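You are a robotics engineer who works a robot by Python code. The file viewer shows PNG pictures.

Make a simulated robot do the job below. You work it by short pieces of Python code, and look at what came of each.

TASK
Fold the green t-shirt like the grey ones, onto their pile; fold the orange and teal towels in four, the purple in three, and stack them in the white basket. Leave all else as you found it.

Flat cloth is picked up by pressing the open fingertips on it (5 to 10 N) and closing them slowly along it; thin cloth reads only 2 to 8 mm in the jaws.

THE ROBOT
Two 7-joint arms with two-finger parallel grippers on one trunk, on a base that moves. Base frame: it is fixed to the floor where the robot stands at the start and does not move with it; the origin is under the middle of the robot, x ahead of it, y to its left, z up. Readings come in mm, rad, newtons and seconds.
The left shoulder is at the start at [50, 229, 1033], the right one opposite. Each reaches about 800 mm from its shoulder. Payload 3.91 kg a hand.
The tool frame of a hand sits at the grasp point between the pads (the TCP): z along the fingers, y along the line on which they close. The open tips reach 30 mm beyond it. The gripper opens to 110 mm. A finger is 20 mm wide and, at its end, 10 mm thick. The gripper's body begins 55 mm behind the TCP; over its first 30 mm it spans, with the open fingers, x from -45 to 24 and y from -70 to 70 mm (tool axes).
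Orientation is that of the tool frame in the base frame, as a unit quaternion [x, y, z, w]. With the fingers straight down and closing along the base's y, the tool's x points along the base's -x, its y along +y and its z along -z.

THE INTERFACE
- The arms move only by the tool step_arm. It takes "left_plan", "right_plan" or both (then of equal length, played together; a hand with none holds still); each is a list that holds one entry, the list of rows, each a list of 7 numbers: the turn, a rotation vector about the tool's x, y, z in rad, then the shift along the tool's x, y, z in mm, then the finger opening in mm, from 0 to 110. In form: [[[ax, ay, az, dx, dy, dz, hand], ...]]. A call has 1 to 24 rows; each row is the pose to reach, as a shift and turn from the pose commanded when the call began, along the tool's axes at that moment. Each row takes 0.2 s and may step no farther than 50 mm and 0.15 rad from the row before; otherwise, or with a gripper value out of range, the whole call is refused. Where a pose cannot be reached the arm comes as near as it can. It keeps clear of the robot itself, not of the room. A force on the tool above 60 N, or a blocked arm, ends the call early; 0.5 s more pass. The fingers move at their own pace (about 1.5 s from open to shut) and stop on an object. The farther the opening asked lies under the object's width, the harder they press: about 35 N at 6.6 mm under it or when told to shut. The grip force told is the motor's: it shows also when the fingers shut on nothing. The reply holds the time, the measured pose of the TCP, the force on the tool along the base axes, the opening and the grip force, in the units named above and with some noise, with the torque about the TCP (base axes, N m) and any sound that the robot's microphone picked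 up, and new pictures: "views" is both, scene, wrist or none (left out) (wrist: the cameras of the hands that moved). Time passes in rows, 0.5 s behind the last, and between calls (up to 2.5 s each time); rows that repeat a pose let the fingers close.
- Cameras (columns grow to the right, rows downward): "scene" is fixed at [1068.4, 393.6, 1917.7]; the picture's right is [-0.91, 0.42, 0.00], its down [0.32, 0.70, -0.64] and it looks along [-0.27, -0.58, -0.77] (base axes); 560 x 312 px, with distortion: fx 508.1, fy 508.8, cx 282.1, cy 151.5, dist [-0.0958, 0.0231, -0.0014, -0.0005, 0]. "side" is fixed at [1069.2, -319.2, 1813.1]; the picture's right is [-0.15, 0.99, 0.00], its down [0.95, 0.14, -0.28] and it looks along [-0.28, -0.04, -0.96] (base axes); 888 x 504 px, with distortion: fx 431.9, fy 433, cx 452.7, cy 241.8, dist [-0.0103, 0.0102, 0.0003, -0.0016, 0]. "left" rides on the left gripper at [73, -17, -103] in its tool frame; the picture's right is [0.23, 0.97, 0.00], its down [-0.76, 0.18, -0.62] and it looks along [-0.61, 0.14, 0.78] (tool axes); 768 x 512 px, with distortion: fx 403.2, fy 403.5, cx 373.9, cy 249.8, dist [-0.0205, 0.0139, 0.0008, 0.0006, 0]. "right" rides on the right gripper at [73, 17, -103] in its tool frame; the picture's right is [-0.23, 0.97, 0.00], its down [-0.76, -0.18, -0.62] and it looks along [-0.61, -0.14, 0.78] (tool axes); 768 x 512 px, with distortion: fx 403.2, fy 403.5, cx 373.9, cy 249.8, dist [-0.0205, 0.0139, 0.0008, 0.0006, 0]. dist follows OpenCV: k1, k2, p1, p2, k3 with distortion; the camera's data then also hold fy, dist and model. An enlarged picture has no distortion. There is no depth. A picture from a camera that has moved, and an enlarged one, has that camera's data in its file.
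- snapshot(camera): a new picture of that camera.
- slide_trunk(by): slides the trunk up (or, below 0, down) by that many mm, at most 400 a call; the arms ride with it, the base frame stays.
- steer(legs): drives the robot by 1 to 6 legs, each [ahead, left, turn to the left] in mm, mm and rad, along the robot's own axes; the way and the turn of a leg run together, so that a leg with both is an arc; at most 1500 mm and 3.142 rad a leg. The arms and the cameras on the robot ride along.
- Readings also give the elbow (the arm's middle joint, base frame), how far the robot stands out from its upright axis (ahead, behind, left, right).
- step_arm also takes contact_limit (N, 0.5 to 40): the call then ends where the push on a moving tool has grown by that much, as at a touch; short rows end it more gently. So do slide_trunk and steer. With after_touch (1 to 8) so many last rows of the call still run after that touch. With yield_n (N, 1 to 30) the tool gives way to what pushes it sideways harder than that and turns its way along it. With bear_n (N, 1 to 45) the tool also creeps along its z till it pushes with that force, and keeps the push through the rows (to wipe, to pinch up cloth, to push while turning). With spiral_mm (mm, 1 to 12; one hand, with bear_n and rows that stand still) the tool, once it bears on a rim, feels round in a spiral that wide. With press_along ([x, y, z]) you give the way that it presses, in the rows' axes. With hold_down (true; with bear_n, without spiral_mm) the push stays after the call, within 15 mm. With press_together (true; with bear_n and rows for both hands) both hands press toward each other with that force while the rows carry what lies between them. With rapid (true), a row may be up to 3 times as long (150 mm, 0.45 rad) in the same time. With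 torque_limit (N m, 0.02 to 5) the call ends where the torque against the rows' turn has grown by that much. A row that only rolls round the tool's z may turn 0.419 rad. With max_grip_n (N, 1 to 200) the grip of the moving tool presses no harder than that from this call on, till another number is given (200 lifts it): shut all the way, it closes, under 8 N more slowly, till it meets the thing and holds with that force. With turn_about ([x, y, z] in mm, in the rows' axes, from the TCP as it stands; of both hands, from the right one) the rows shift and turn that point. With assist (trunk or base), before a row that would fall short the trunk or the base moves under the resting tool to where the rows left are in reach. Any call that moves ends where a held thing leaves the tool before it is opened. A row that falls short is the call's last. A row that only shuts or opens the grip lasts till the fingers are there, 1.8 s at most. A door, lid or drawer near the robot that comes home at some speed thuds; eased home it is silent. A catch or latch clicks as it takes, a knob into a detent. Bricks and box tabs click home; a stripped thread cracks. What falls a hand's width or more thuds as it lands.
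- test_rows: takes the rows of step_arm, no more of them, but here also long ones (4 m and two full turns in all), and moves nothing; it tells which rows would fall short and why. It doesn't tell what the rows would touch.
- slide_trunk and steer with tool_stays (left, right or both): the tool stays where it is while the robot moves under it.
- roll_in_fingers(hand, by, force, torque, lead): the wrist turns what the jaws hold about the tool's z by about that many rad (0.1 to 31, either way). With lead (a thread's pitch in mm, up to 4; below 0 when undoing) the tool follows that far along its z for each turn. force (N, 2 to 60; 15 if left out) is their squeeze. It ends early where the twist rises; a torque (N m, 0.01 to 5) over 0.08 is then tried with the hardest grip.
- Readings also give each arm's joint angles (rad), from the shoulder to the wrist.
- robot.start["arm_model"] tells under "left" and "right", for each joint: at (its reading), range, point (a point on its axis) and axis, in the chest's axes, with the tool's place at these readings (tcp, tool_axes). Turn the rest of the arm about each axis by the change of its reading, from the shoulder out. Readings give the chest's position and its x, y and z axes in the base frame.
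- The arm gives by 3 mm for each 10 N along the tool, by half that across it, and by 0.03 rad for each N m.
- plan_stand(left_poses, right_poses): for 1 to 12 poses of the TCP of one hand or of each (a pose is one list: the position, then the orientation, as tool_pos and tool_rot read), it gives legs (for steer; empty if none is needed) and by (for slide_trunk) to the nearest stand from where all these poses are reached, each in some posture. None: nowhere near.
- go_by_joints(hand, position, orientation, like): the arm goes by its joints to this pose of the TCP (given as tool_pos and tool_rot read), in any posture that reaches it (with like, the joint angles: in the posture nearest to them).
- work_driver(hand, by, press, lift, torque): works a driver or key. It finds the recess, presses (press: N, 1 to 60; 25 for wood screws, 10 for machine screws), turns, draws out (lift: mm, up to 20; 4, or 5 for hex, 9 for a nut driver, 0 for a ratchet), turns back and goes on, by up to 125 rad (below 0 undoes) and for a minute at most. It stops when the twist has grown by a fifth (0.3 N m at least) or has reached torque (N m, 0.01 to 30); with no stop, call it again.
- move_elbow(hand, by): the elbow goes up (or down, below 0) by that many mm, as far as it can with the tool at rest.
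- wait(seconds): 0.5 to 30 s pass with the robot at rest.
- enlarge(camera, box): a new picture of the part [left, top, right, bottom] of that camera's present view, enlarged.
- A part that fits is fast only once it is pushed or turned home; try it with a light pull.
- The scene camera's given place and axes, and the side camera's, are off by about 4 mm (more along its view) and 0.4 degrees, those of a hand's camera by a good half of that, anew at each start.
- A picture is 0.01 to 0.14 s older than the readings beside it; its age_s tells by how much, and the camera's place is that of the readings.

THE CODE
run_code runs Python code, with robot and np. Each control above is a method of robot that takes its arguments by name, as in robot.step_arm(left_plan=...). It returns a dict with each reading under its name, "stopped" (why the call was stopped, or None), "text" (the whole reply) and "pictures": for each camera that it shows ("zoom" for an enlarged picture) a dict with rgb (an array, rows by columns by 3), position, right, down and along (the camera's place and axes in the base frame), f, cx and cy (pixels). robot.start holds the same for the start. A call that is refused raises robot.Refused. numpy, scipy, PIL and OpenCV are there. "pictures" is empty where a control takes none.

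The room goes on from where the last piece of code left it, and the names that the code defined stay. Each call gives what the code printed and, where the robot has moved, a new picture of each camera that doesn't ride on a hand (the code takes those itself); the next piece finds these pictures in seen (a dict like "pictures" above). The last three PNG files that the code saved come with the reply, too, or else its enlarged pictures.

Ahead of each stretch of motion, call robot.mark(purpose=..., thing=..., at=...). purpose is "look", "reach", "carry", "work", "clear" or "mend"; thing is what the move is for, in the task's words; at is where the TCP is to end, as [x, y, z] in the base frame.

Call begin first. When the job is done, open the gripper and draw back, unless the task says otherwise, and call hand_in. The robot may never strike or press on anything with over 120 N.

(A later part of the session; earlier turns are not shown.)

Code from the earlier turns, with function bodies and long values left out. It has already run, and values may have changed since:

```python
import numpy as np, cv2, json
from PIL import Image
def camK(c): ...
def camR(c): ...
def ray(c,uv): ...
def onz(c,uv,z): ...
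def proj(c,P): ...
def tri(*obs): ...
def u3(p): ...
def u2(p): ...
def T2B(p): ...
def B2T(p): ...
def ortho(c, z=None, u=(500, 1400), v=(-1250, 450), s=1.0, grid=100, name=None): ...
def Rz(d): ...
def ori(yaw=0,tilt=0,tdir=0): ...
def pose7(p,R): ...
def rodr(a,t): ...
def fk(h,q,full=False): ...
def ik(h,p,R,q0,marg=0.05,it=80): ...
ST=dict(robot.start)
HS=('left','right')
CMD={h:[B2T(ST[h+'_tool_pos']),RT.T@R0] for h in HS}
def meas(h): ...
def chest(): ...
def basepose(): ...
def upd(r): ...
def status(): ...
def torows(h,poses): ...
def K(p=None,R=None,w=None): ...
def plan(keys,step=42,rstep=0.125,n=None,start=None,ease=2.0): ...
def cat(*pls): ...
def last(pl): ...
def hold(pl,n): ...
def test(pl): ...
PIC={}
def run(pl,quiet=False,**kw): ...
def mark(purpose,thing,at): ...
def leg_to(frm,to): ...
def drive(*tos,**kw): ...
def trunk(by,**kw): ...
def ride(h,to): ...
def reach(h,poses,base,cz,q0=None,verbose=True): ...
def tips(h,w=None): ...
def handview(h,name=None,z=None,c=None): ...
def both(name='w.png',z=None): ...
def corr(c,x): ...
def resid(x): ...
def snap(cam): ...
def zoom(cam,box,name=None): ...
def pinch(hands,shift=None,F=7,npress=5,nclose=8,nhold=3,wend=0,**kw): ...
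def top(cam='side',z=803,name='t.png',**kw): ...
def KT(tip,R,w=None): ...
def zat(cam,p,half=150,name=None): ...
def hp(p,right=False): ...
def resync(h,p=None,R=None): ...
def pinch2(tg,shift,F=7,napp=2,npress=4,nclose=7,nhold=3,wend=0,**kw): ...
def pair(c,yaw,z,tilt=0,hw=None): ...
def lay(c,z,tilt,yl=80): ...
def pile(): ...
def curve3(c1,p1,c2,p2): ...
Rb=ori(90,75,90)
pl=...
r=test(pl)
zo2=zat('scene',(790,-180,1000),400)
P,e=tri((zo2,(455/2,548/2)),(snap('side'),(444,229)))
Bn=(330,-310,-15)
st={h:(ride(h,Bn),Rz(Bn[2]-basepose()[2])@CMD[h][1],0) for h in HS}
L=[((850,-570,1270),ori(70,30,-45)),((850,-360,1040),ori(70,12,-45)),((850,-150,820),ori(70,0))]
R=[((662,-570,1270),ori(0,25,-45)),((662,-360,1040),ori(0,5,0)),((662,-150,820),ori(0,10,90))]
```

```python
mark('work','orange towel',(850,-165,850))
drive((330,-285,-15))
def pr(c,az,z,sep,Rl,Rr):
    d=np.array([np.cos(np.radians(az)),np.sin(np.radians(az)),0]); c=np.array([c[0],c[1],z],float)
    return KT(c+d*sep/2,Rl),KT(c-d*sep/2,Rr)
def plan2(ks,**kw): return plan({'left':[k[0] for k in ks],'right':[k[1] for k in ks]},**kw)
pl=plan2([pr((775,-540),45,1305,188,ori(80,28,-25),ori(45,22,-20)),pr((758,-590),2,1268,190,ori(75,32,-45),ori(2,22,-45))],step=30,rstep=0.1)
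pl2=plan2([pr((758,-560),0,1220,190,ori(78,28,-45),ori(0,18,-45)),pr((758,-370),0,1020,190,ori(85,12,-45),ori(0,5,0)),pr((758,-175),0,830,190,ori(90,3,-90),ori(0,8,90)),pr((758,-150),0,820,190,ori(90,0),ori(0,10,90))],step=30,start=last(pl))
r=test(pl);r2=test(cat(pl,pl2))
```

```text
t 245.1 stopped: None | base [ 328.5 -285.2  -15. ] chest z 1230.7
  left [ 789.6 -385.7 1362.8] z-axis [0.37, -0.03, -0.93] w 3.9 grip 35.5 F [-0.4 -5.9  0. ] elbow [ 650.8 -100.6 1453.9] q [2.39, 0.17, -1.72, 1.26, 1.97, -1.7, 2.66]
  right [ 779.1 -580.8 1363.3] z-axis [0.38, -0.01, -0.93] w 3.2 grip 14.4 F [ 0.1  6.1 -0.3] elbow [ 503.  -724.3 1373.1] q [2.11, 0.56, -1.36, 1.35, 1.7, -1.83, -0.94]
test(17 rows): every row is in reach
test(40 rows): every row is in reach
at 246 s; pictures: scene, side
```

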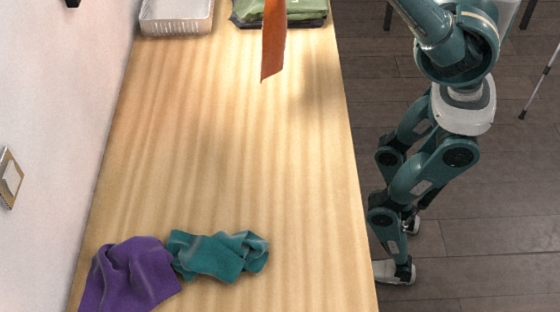

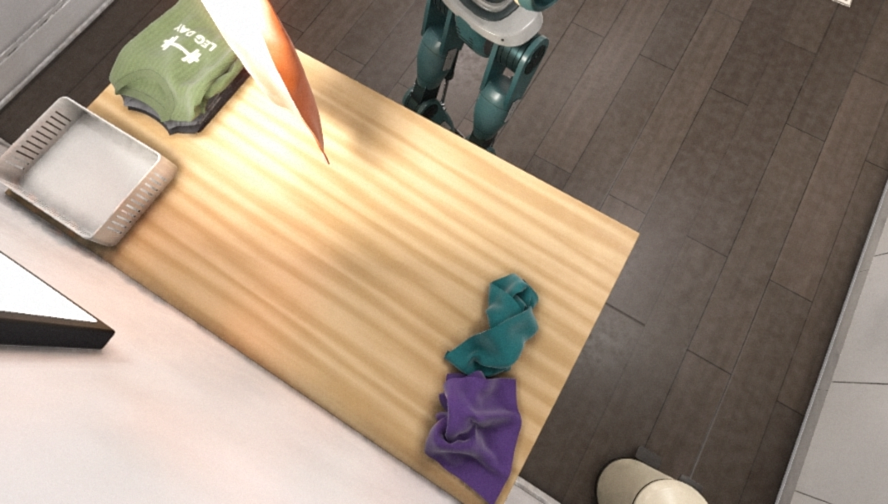

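```python
run(pl,quiet=True); run(pl2)
top(u=(560,1000),v=(-700,50),s=1.4,z=804);both();zo2=zat('scene',(760,-380,810),300);Image.fromarray(zo2['rgb']).resize((1120,624),Image.LANCZOS).save('b.png')
```

```text
t 256.3 stopped: None | base [ 328.6 -286.3  -15. ] chest z 1230.6
  left [ 853.3 -150.3  850.6] z-axis [0.0, 0.0, -1.0] w 3.7 grip 34.9 F [ 0.   0.  -0.1] elbow [ 717.5   53.8 1215. ] q [1.55, 0.75, -2.18, 1.55, 1.57, -0.95, 2.64]
  right [ 664.  -153.6  850.5] z-axis [-0.0, 0.18, -0.98] w 3.2 grip 14.7 F [-0.3 -0.2  0.5] elbow [ 608.7 -465.9 1138.1] q [1.26, -0.36, -1.94, 1.25, 1.39, -1.07, 1.43]
  > left joints allow a turn about the tool's z of: [5.585, -0.349]
  > right joints allow a turn about the tool's z of: [1.571, -4.363]
at 256 s; pictures: scene, side, t.png, w.png, b.png
```

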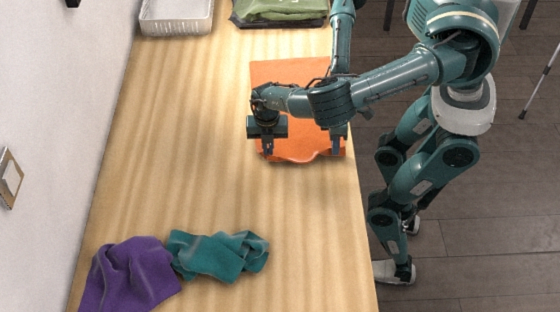

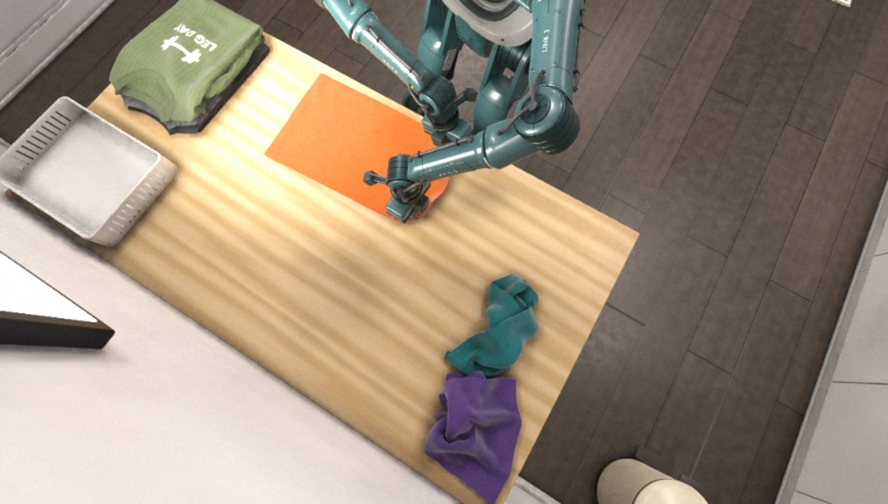

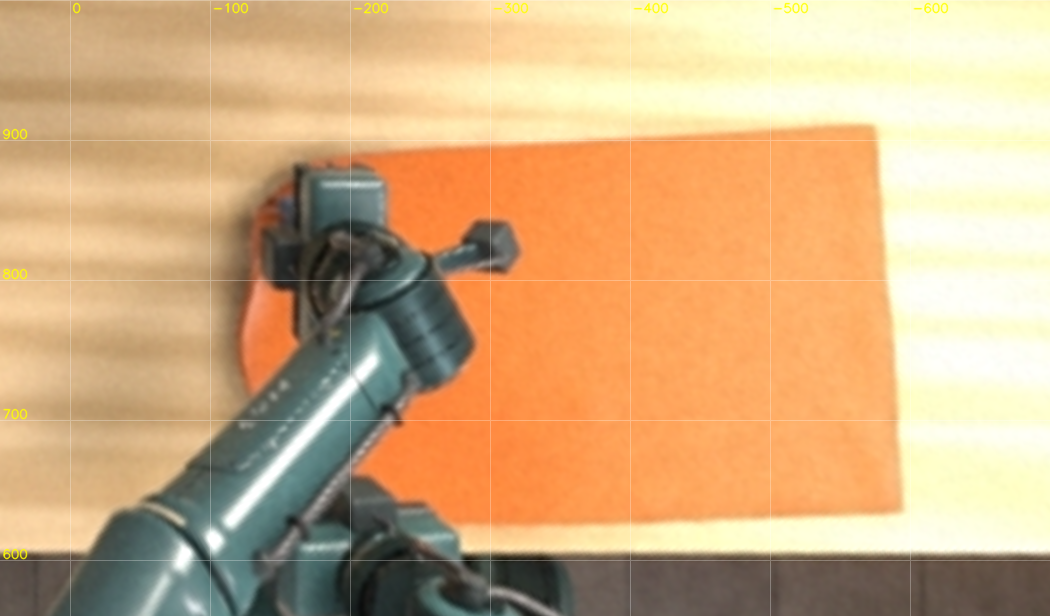

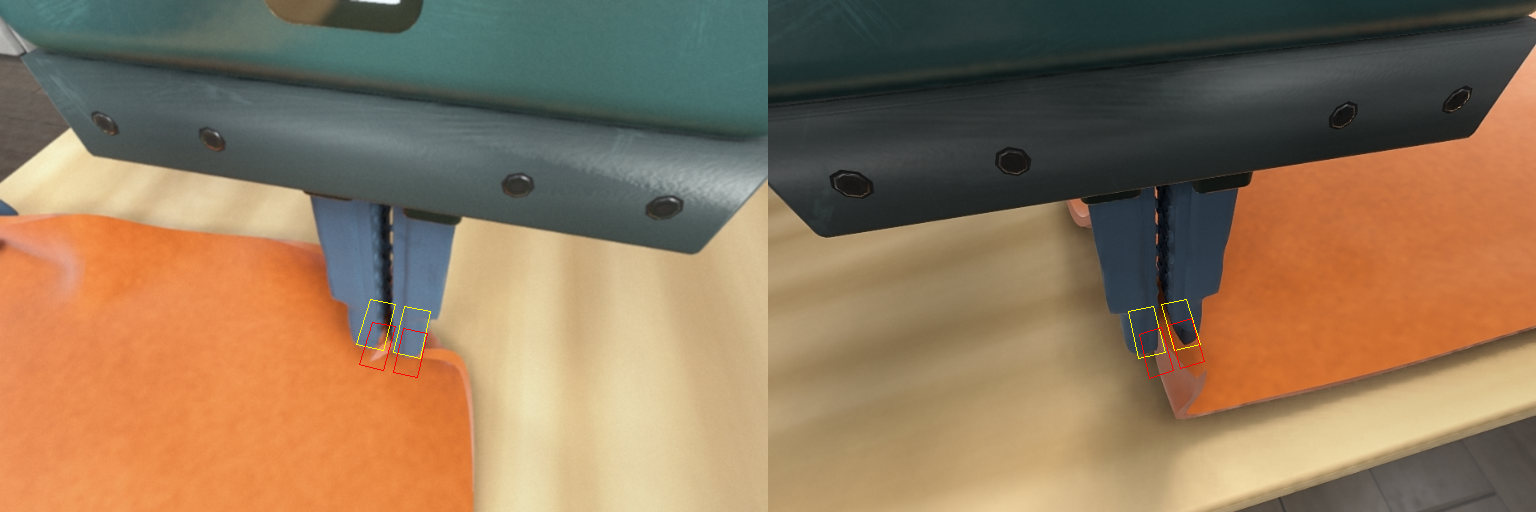

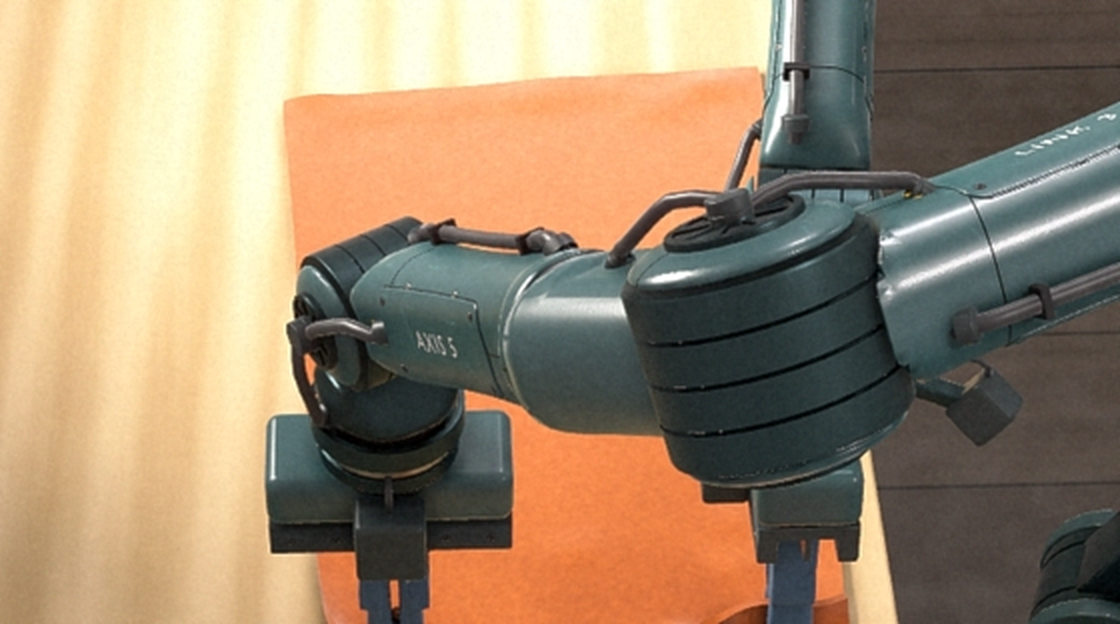

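```python
pl=plan2([(KT((876,-124,816),ori(90)),KT((652,-142,816),ori(0,10,90)))],step=14,ease=1)
pl=cat(pl,plan2([(KT((878,-122,816),ori(90),26),KT((652,-136,816),ori(0,10,90),26)),(KT((895,-105,822),ori(80),30),KT((652,-112,820),ori(0,12,90),30)),(KT((910,-90,880),ori(50),32),KT((650,-200,890),ori(20,10,90),32)),(KT((900,-60,900),ori(10),32),KT((680,-420,900),ori(50,5,90),32))],step=36,start=last(pl),ease=1))
r=test(pl)
if 'every row' in r['text']: run(pl,max_grip_n=200)
top(u=(560,1000),v=(-700,50),s=1.4,z=804);zo1=zat('side',(760,-170,810),250,'a.png');zo2=zat('scene',(760,-200,810),250);Image.fromarray(zo2['rgb']).resize((1120,624),Image.LANCZOS).save('b.png')
```

```text
test(19 rows): every row is in reach
t 265.5 stopped: None | base [ 328.6 -286.2  -15. ] chest z 1230.7
  left [900.1 -60.1 930.8] z-axis [0.0, 0.0, -1.0] w 31.3 grip 0.1 F [-0.   0.1 -0.1] elbow [ 682.8  110.7 1238.1] q [1.66, 0.97, -2.06, 1.48, 1.66, -1.16, 0.91]
  right [ 679.1 -423.5  929.9] z-axis [0.0, 0.09, -1.0] w 31.1 grip 0.0 F [-0.1  0.3  0.3] elbow [ 561.4 -708.9 1191.2] q [1.45, 0.46, -1.8, 1.91, 1.4, -1.25, 0.35]
  > left joints allow a turn about the tool's z of: [3.84, -2.094]
  > right joints allow a turn about the tool's z of: [2.618, -3.316]
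at 265 s; pictures: scene, side, t.png, a.png, b.png
```

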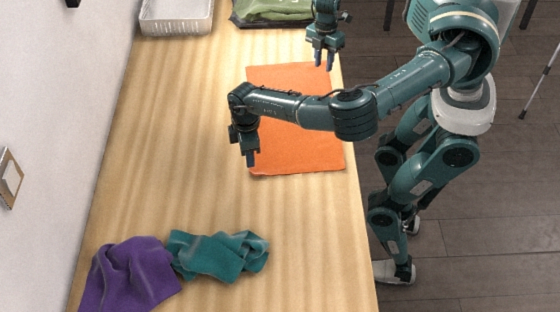

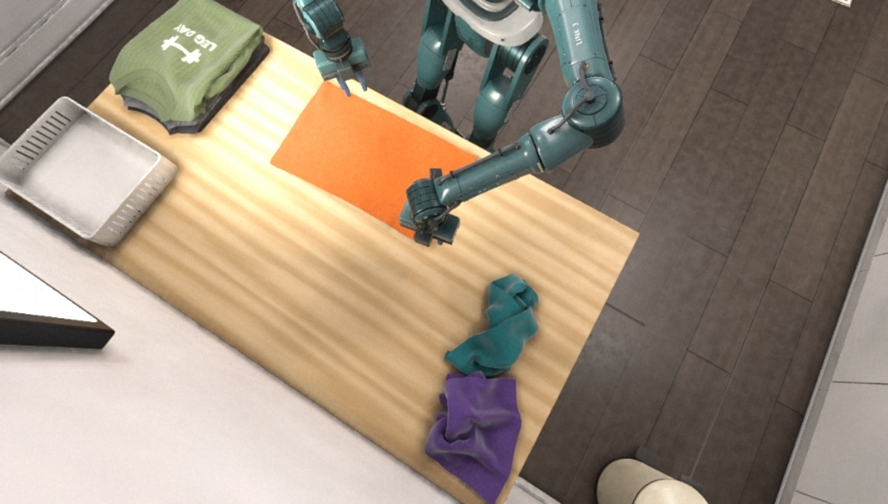

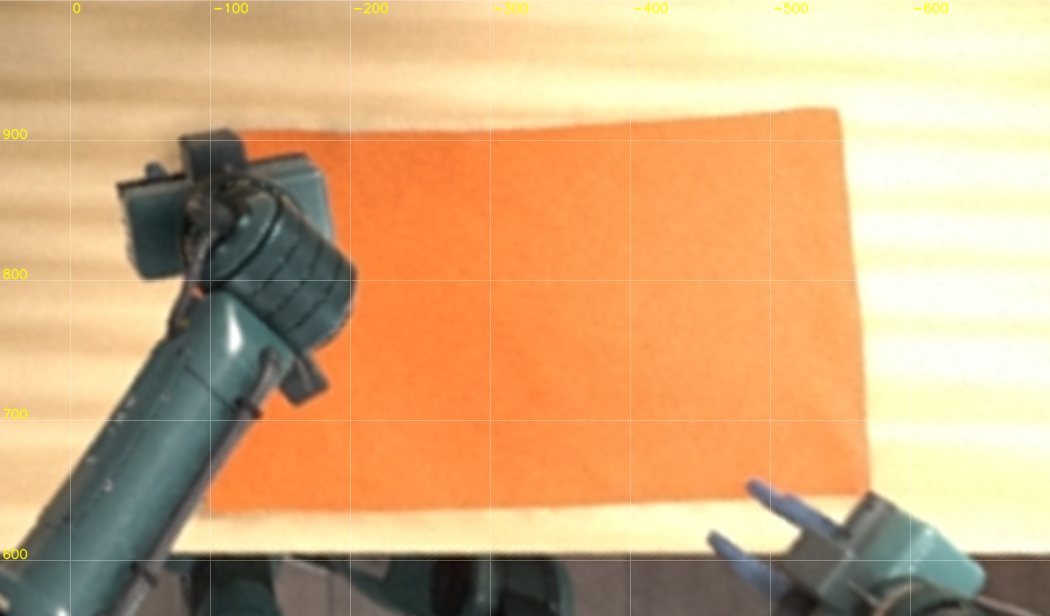

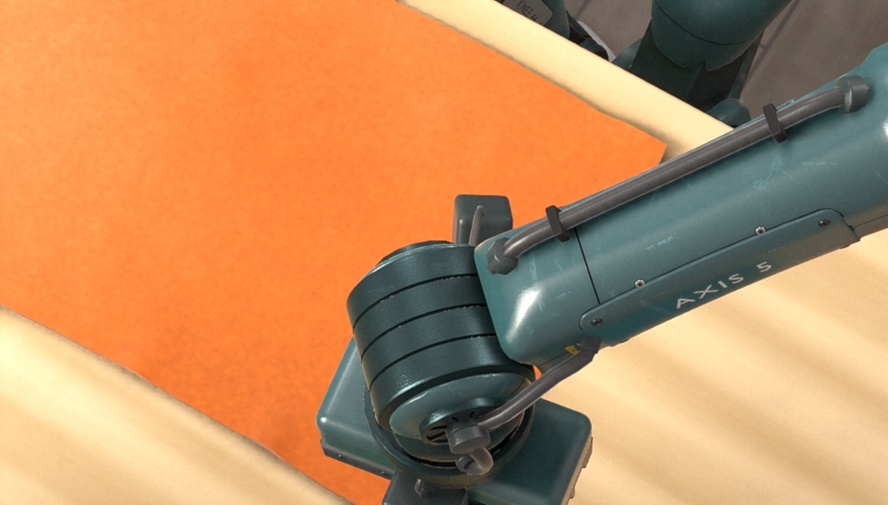

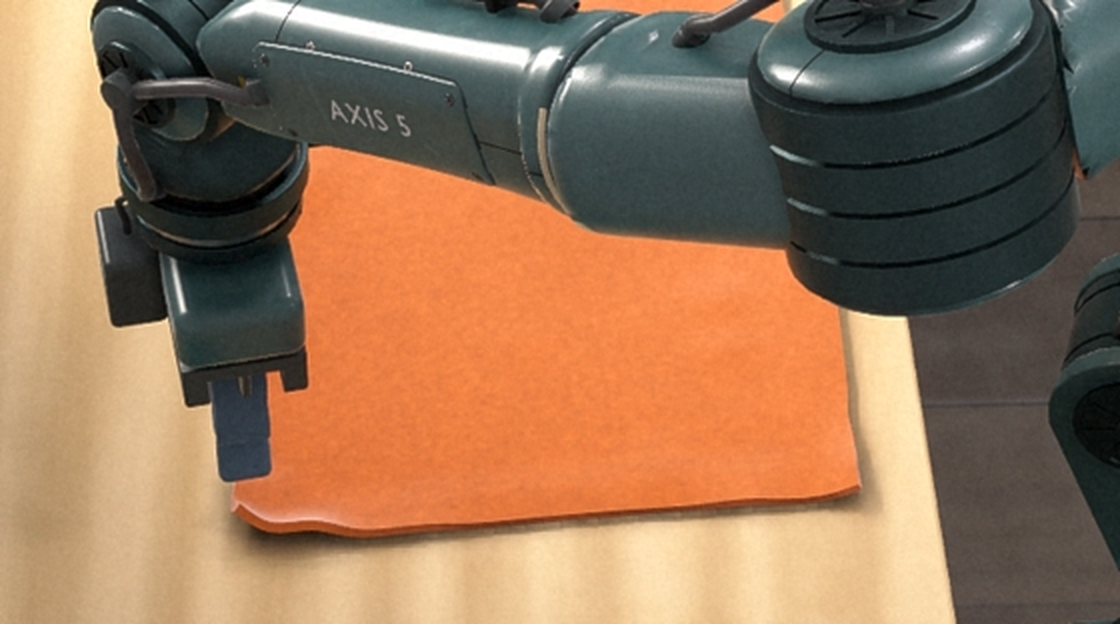

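```python
print(B2T(onz(zo2,np.array([(233/2,508/2),(860/2,488/2)]),808)))
mark('reach','orange towel',(890,-92,835))
drive((335,-315,0))
RL=ori(-88,5,180);RR=ori(93,5,180)
pl=plan2([(KT((880,-70,880),ori(-50,3,180),32),KT((860,-500,880),ori(85,3,180),32)),(KT((891,-93,832),RL,32),KT((908,-535,832),RR,32))],rstep=0.135)
r=test(pl)
if 'every row' in r['text']: run(pl)
both(z=804)
```

```text
[[906.  -95.5 808. ]
 [637.  -97.1 808. ]]
t 266.9 stopped: None | base [ 335.  -315.1   -0.1] chest z 1230.5
  left [829.5  49.9 930.7] z-axis [0.0, 0.0, -1.0] w 31.3 grip 0.0 F [-0.   0.1  0. ] elbow [ 575.2  159.1 1238. ] q [1.66, 0.97, -2.06, 1.48, 1.66, -1.16, 0.91]
  right [ 708.7 -357.6  929.5] z-axis [-0.02, 0.09, -1.0] w 31.1 grip 0.0 F [-0.3 -0.   0.6] elbow [ 669.1 -662.8 1191.2] q [1.45, 0.45, -1.8, 1.91, 1.4, -1.26, 0.35]
test(17 rows): every row is in reach
t 270.6 stopped: None | base [ 335.  -314.8   -0.1] chest z 1229.5
  left [893.6 -93.5 861.5] z-axis [-0.09, -0.0, -1.0] w 31.3 grip 0.1 F [-0.2  0.1  0. ] elbow [ 666.6   32.7 1174. ] q [1.4, 0.45, -1.91, 1.0, 1.72, -1.22, -1.01]
  right [ 910.6 -534.7  862.3] z-axis [-0.08, 0.0, -1.0] w 31.1 grip 0.1 F [-0.3  0.1  0.4] elbow [ 667.2 -648.4 1155.9] q [1.33, 0.4, -1.76, 0.87, 1.62, -1.28, -1.15]
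  > left joints allow a turn about the tool's z of: [1.92, -4.014]
  > right joints allow a turn about the tool's z of: [4.189, -1.745]
at 271 s; pictures: scene, side, w.png
```

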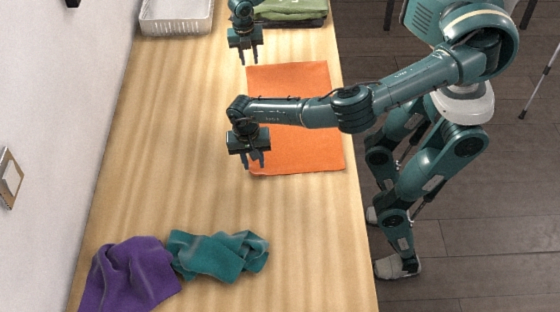

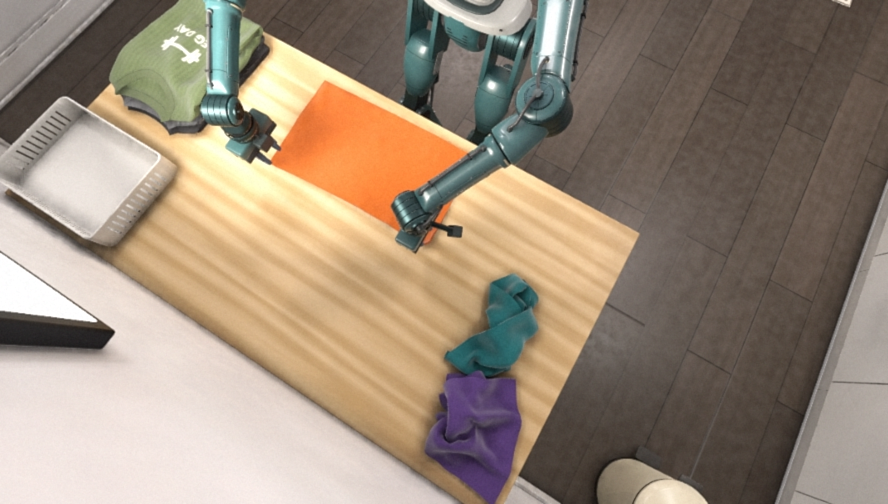

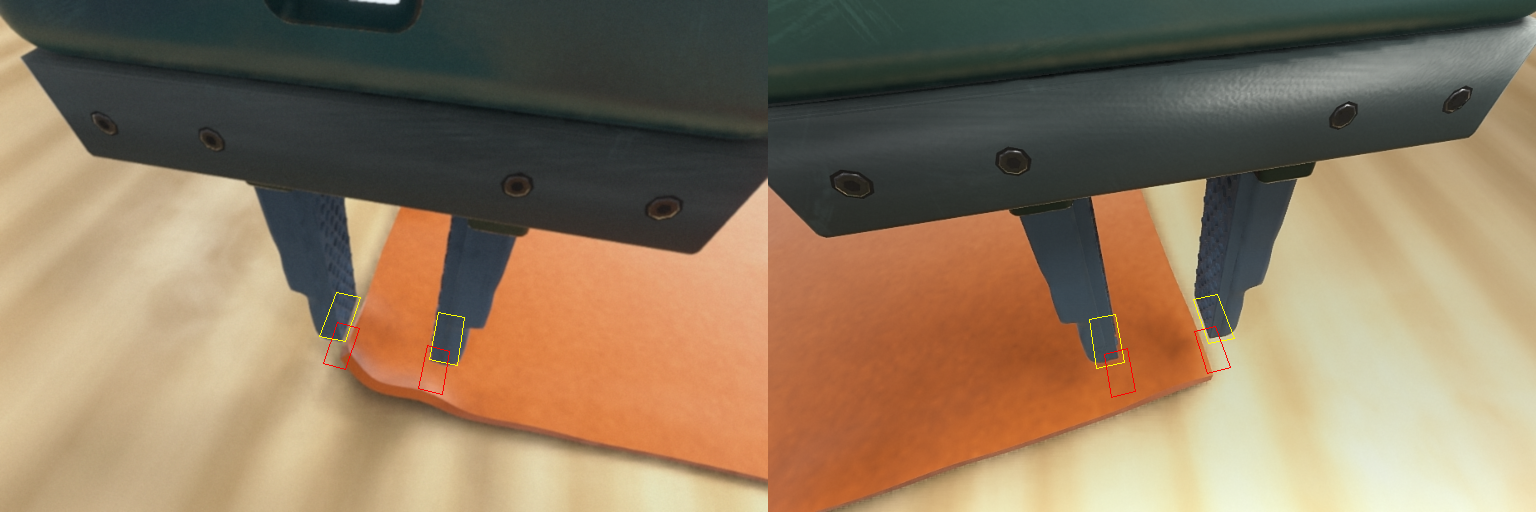

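```python
def inward(R,d,amt=12): 
    y=R[:,1]; return y*np.sign(y@np.array(d,float))*amt
r=pinch2({'left':((894,-98,811),RL,32),'right':((911,-532,811),RR,32)},{'left':inward(RL,(-1,0,0)),'right':inward(RR,(-1,0,0))},F=6,napp=3,npress=4,nclose=6,nhold=4)
both(z=803)
```

```text
t 274.3 stopped: None | base [ 334.4 -314.7   -0.1] chest z 1229.5
  left [884.6 -99.2 835.4] z-axis [-0.08, -0.01, -1.0] w 0.0 grip 27.5 F [ 2.  -0.7  5.4] elbow [ 664.1   30.6 1158.8] q [1.35, 0.45, -1.91, 1.0, 1.68, -1.16, -0.99]
  right [ 902.6 -531.4  834.6] z-axis [-0.08, 0.01, -1.0] w 8.5 grip 22.5 F [1.6 0.7 5.9] elbow [ 664.5 -644.  1140.1] q [1.27, 0.39, -1.74, 0.85, 1.59, -1.24, -1.15]
  > left joints allow a turn about the tool's z of: [1.92, -4.014]
  > right joints allow a turn about the tool's z of: [4.014, -1.745]
at 274 s; pictures: scene, side, w.png
```

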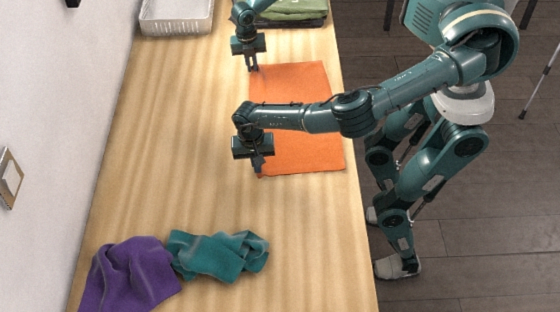

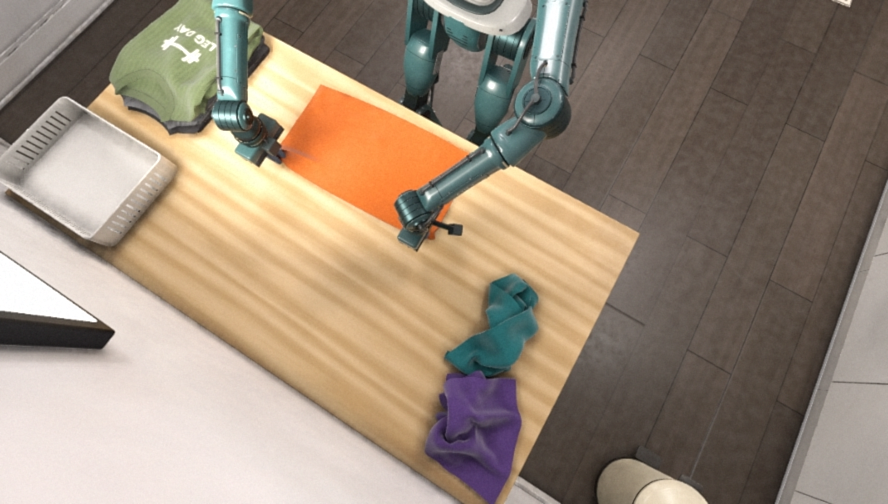

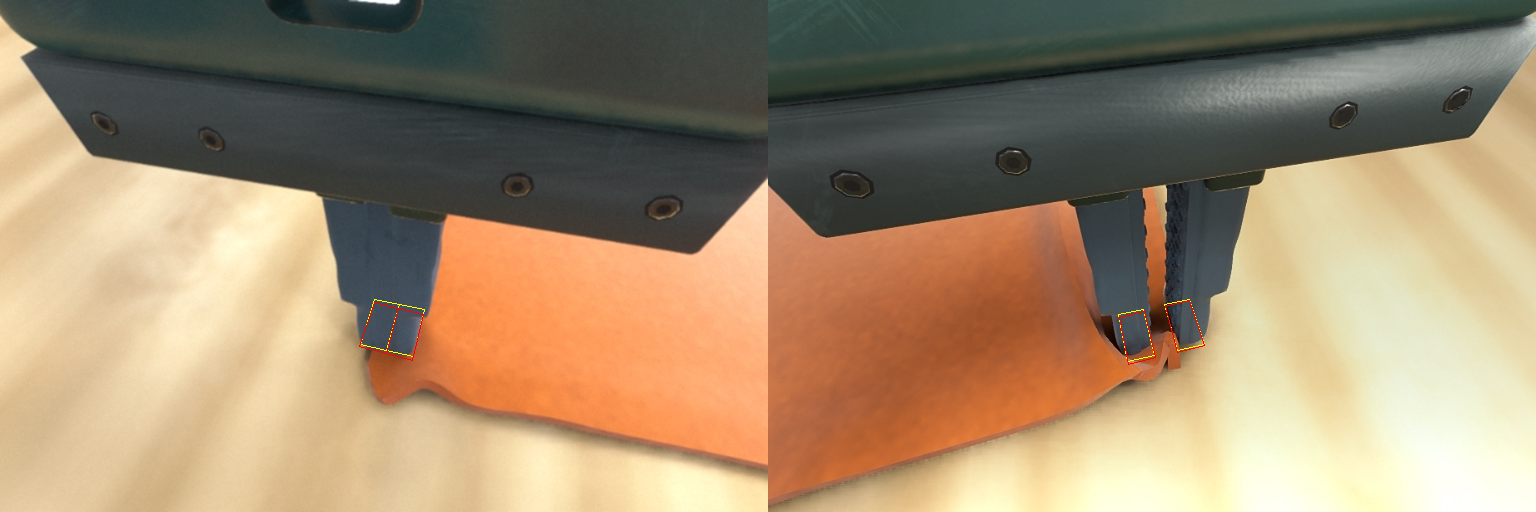

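```python
print(B2T(onz(PIC['left'],np.array([hp((385,403)),hp((368,360)),hp((470,412))]),805)))
mark('mend','orange towel',(875,-98,835))
RL=ori(-88,8,180)
pl=plan({'left':[KT((884,-99,818),RL,14),KT((877,-98,817),RL,42)]},n=4,ease=1)
run(pl); handview('left','w.png',z=804);
```

```text
[[877.3 -71.1 805. ]
 [887.2 -84.  805. ]
 [849.2 -76.2 805. ]]
t 275.5 stopped: None | base [ 334.6 -314.4   -0.1] chest z 1229.5
  left [880.2 -97.9 843.3] z-axis [-0.15, 0.01, -0.99] w 41.7 grip 0.0 F [0.1 0.2 0.1] elbow [ 666.5   25.1 1159.9] q [1.35, 0.43, -1.89, 0.96, 1.72, -1.25, -1.01]
  right [ 902.7 -531.5  834.6] z-axis [-0.08, 0.0, -1.0] w 8.5 grip 23.2 F [1.  0.7 6.2] elbow [ 664.5 -644.  1140.1] q [1.27, 0.39, -1.74, 0.85, 1.59, -1.24, -1.15]
  > left joints allow a turn about the tool's z of: [1.92, -4.014]
at 275 s; pictures: scene, side, w.png
```

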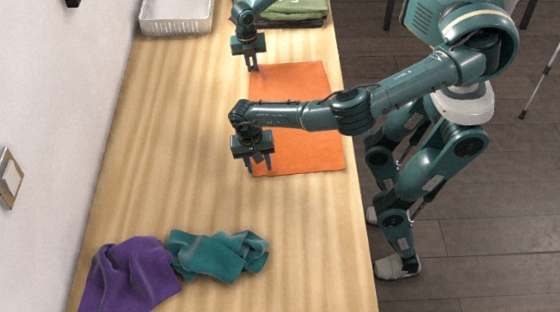

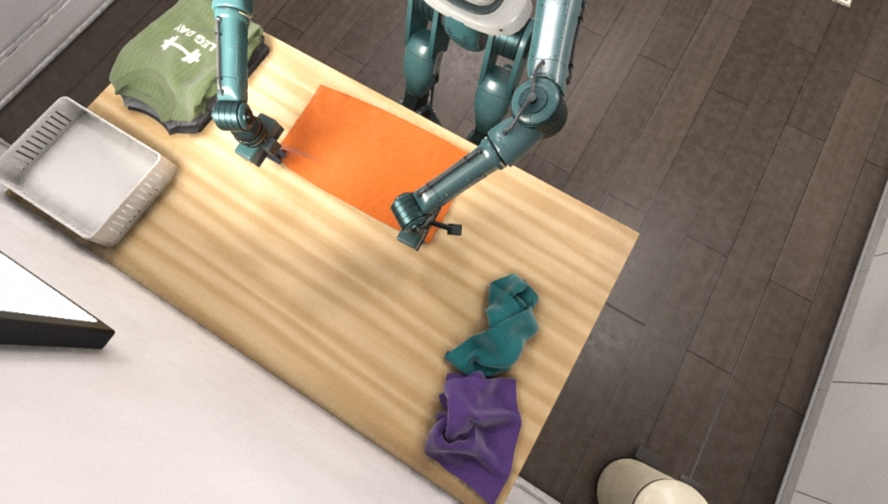

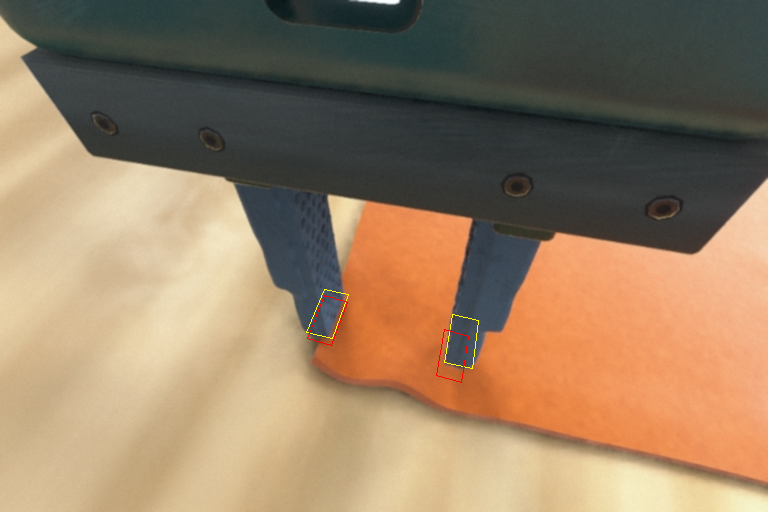

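```python
RL=ori(-88,1,180)
r=pinch2({'left':((874,-96,811),RL,42)},{'left':(-14,0,0)},F=7,napp=2,npress=4,nclose=7,nhold=4)
handview('left','w.png',z=804);top(u=(560,1000),v=(-700,50),s=1.4,z=804);
```

```text
t 279.0 stopped: None | base [ 333.9 -315.2   -0.1] chest z 1229.6
  left [862.  -96.1 834.9] z-axis [-0.01, -0.01, -1.0] w 6.5 grip 4.2 F [ 1.7 -0.6  7.7] elbow [ 651.6   61.3 1167. ] q [1.36, 0.56, -1.92, 1.23, 1.57, -1.08, -0.84]
  right [ 902.2 -531.6  834.6] z-axis [-0.08, 0.0, -1.0] w 8.5 grip 22.5 F [0.8 0.7 5.7] elbow [ 664.5 -644.  1140.1] q [1.27, 0.39, -1.74, 0.85, 1.59, -1.24, -1.15]
  > left joints allow a turn about the tool's z of: [2.094, -3.84]
at 279 s; pictures: scene, side, w.png, t.png
```

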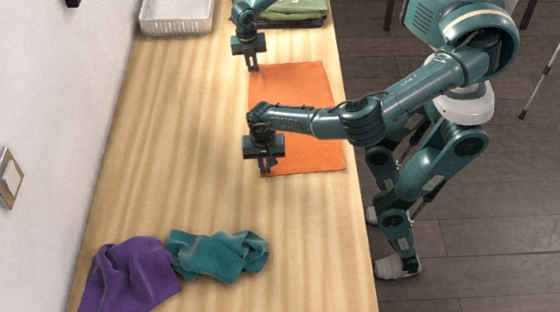

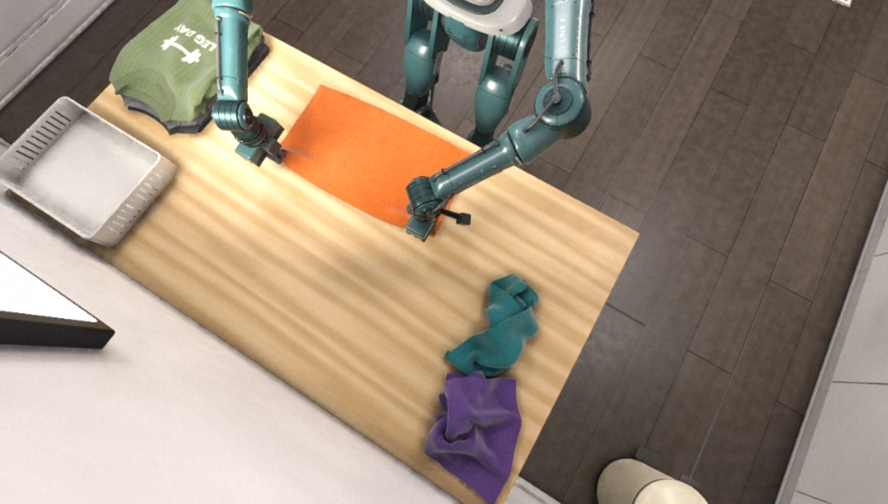

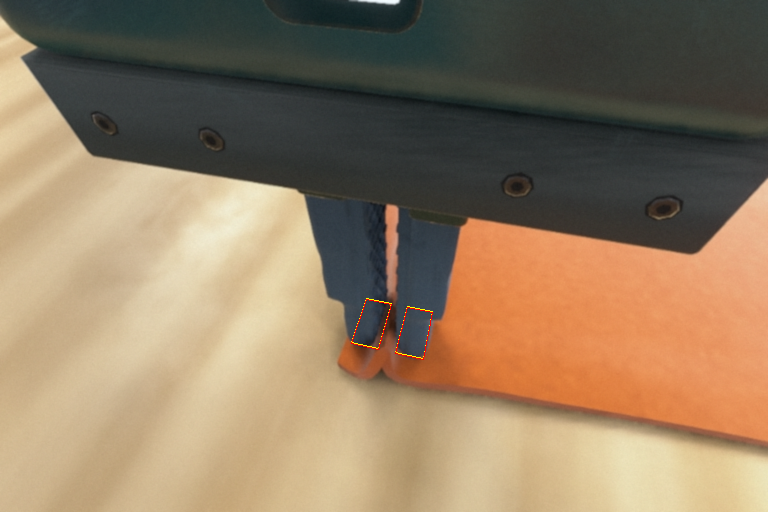

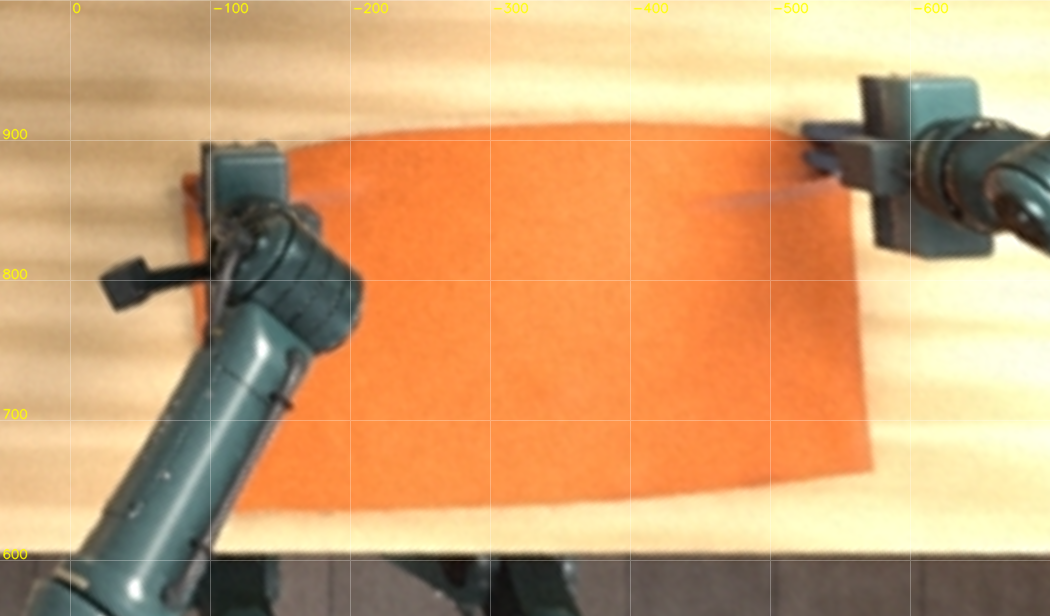

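```python
mark('work','orange towel',(668,-113,848))
def LR(l,r,t,yl=-88,yr=94,w=None): return KT(l,ori(yl,t,0),w),KT(r,ori(yr,t,0),w)
pl=plan2([LR((856,-97,828),(895,-533,828),-1),LR((830,-100,868),(864,-537,872),6),LR((772,-105,895),(798,-544,900),16),LR((712,-110,870),(736,-551,874),24),LR((680,-113,824),(702,-555,824),28)],step=24)
r=test(pl)
if 'every row' in r['text']: run(pl)
both(z=808);top(u=(560,1000),v=(-700,50),s=1.4,z=808);
```

```text
test(15 rows): every row is in reach
t 282.5 stopped: None | base [ 334.6 -315.    -0.1] chest z 1229.8
  left [ 664.  -112.4  847. ] z-axis [0.47, -0.01, -0.88] w 4.2 grip 35.1 F [-0.2 -1.8  1.7] elbow [ 567.1  154.7 1156. ] q [1.24, 0.94, -2.15, 2.29, 0.27, -1.19, 0.27]
  right [ 686.3 -555.5  846.6] z-axis [0.47, 0.0, -0.88] w 3.7 grip 6.3 F [-0.1  2.   0.7] elbow [ 523.9 -811.  1154.1] q [1.13, 1.09, -1.97, 2.24, 0.31, -1.08, -0.04]
  > left joints allow a turn about the tool's z of: [3.491, -4.363]
  > right joints allow a turn about the tool's z of: [4.712, -3.316]
at 282 s; pictures: scene, side, w.png, t.png
```

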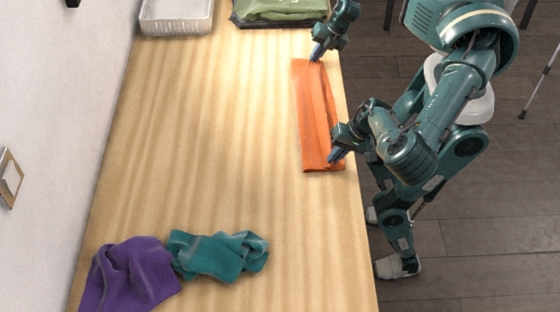

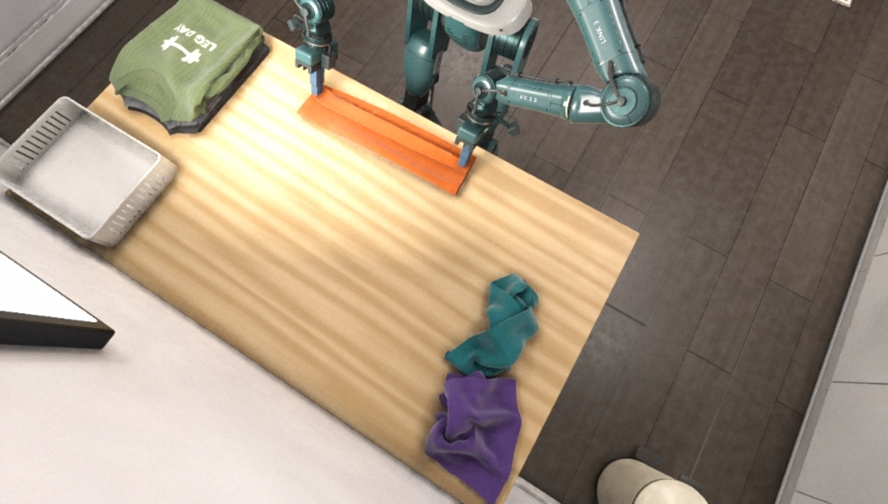

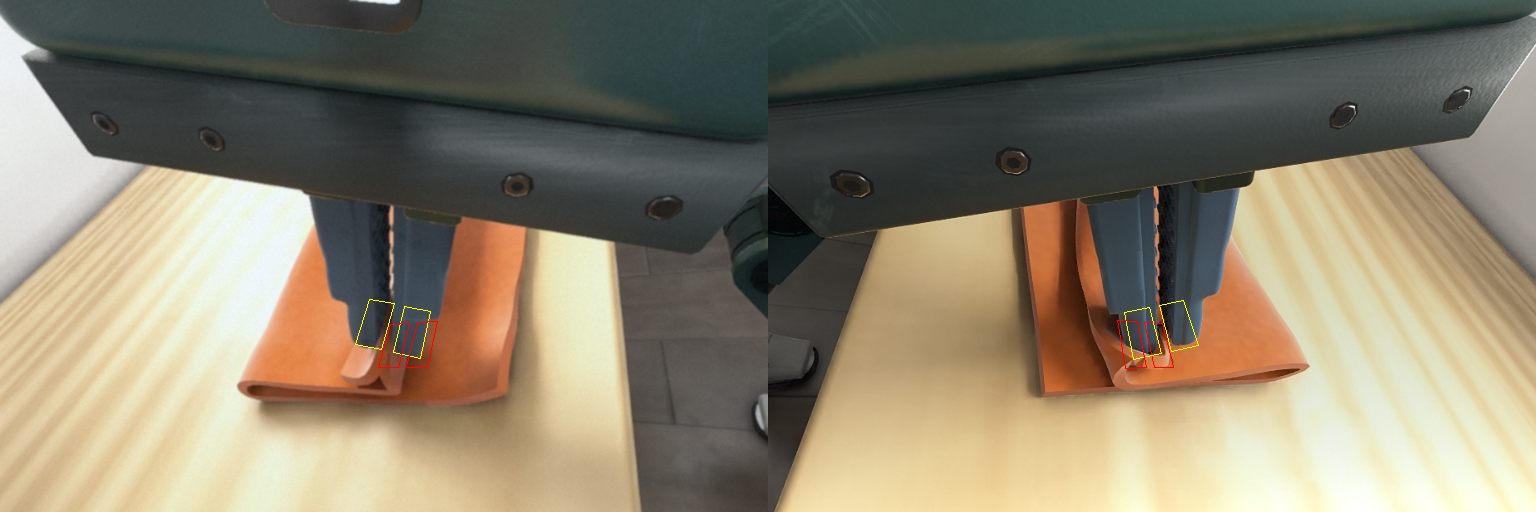

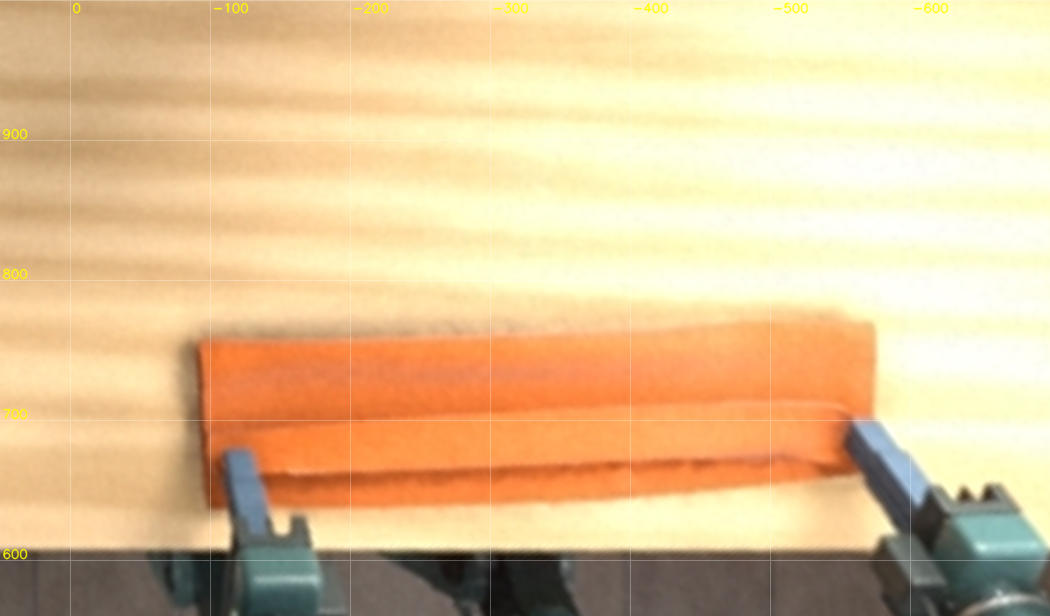

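```python
mark('mend','orange towel',(680,-113,848))
pl=plan2([LR((730,-111,862),(750,-552,866),20),LR((812,-106,878),(836,-546,886),8),LR((772,-109,882),(795,-549,890),16),LR((735,-112,856),(753,-551,860),24),LR((694,-114,822),(706,-553,822),28)],step=22)
r=test(pl)
if 'every row' in r['text']: run(pl)
both(z=808);top(u=(560,1000),v=(-700,50),s=1.4,z=808);
```

```text
test(17 rows): every row is in reach
t 286.3 stopped: None | base [ 334.9 -315.    -0.1] chest z 1229.5
  left [ 680.1 -114.   848.2] z-axis [0.47, -0.0, -0.88] w 4.2 grip 35.3 F [ 0.4 -0.6 -0.3] elbow [ 574.2  150.2 1160.1] q [1.27, 0.92, -2.14, 2.26, 0.32, -1.16, 0.26]
  right [ 691.7 -552.8  849. ] z-axis [0.47, 0.0, -0.88] w 3.7 grip 5.6 F [0.2 0.7 0.6] elbow [ 529.3 -808.6 1157. ] q [1.16, 1.08, -1.98, 2.23, 0.34, -1.08, -0.04]
  > left joints allow a turn about the tool's z of: [3.491, -4.363]
  > right joints allow a turn about the tool's z of: [4.712, -3.316]
at 286 s; pictures: scene, side, w.png, t.png
```

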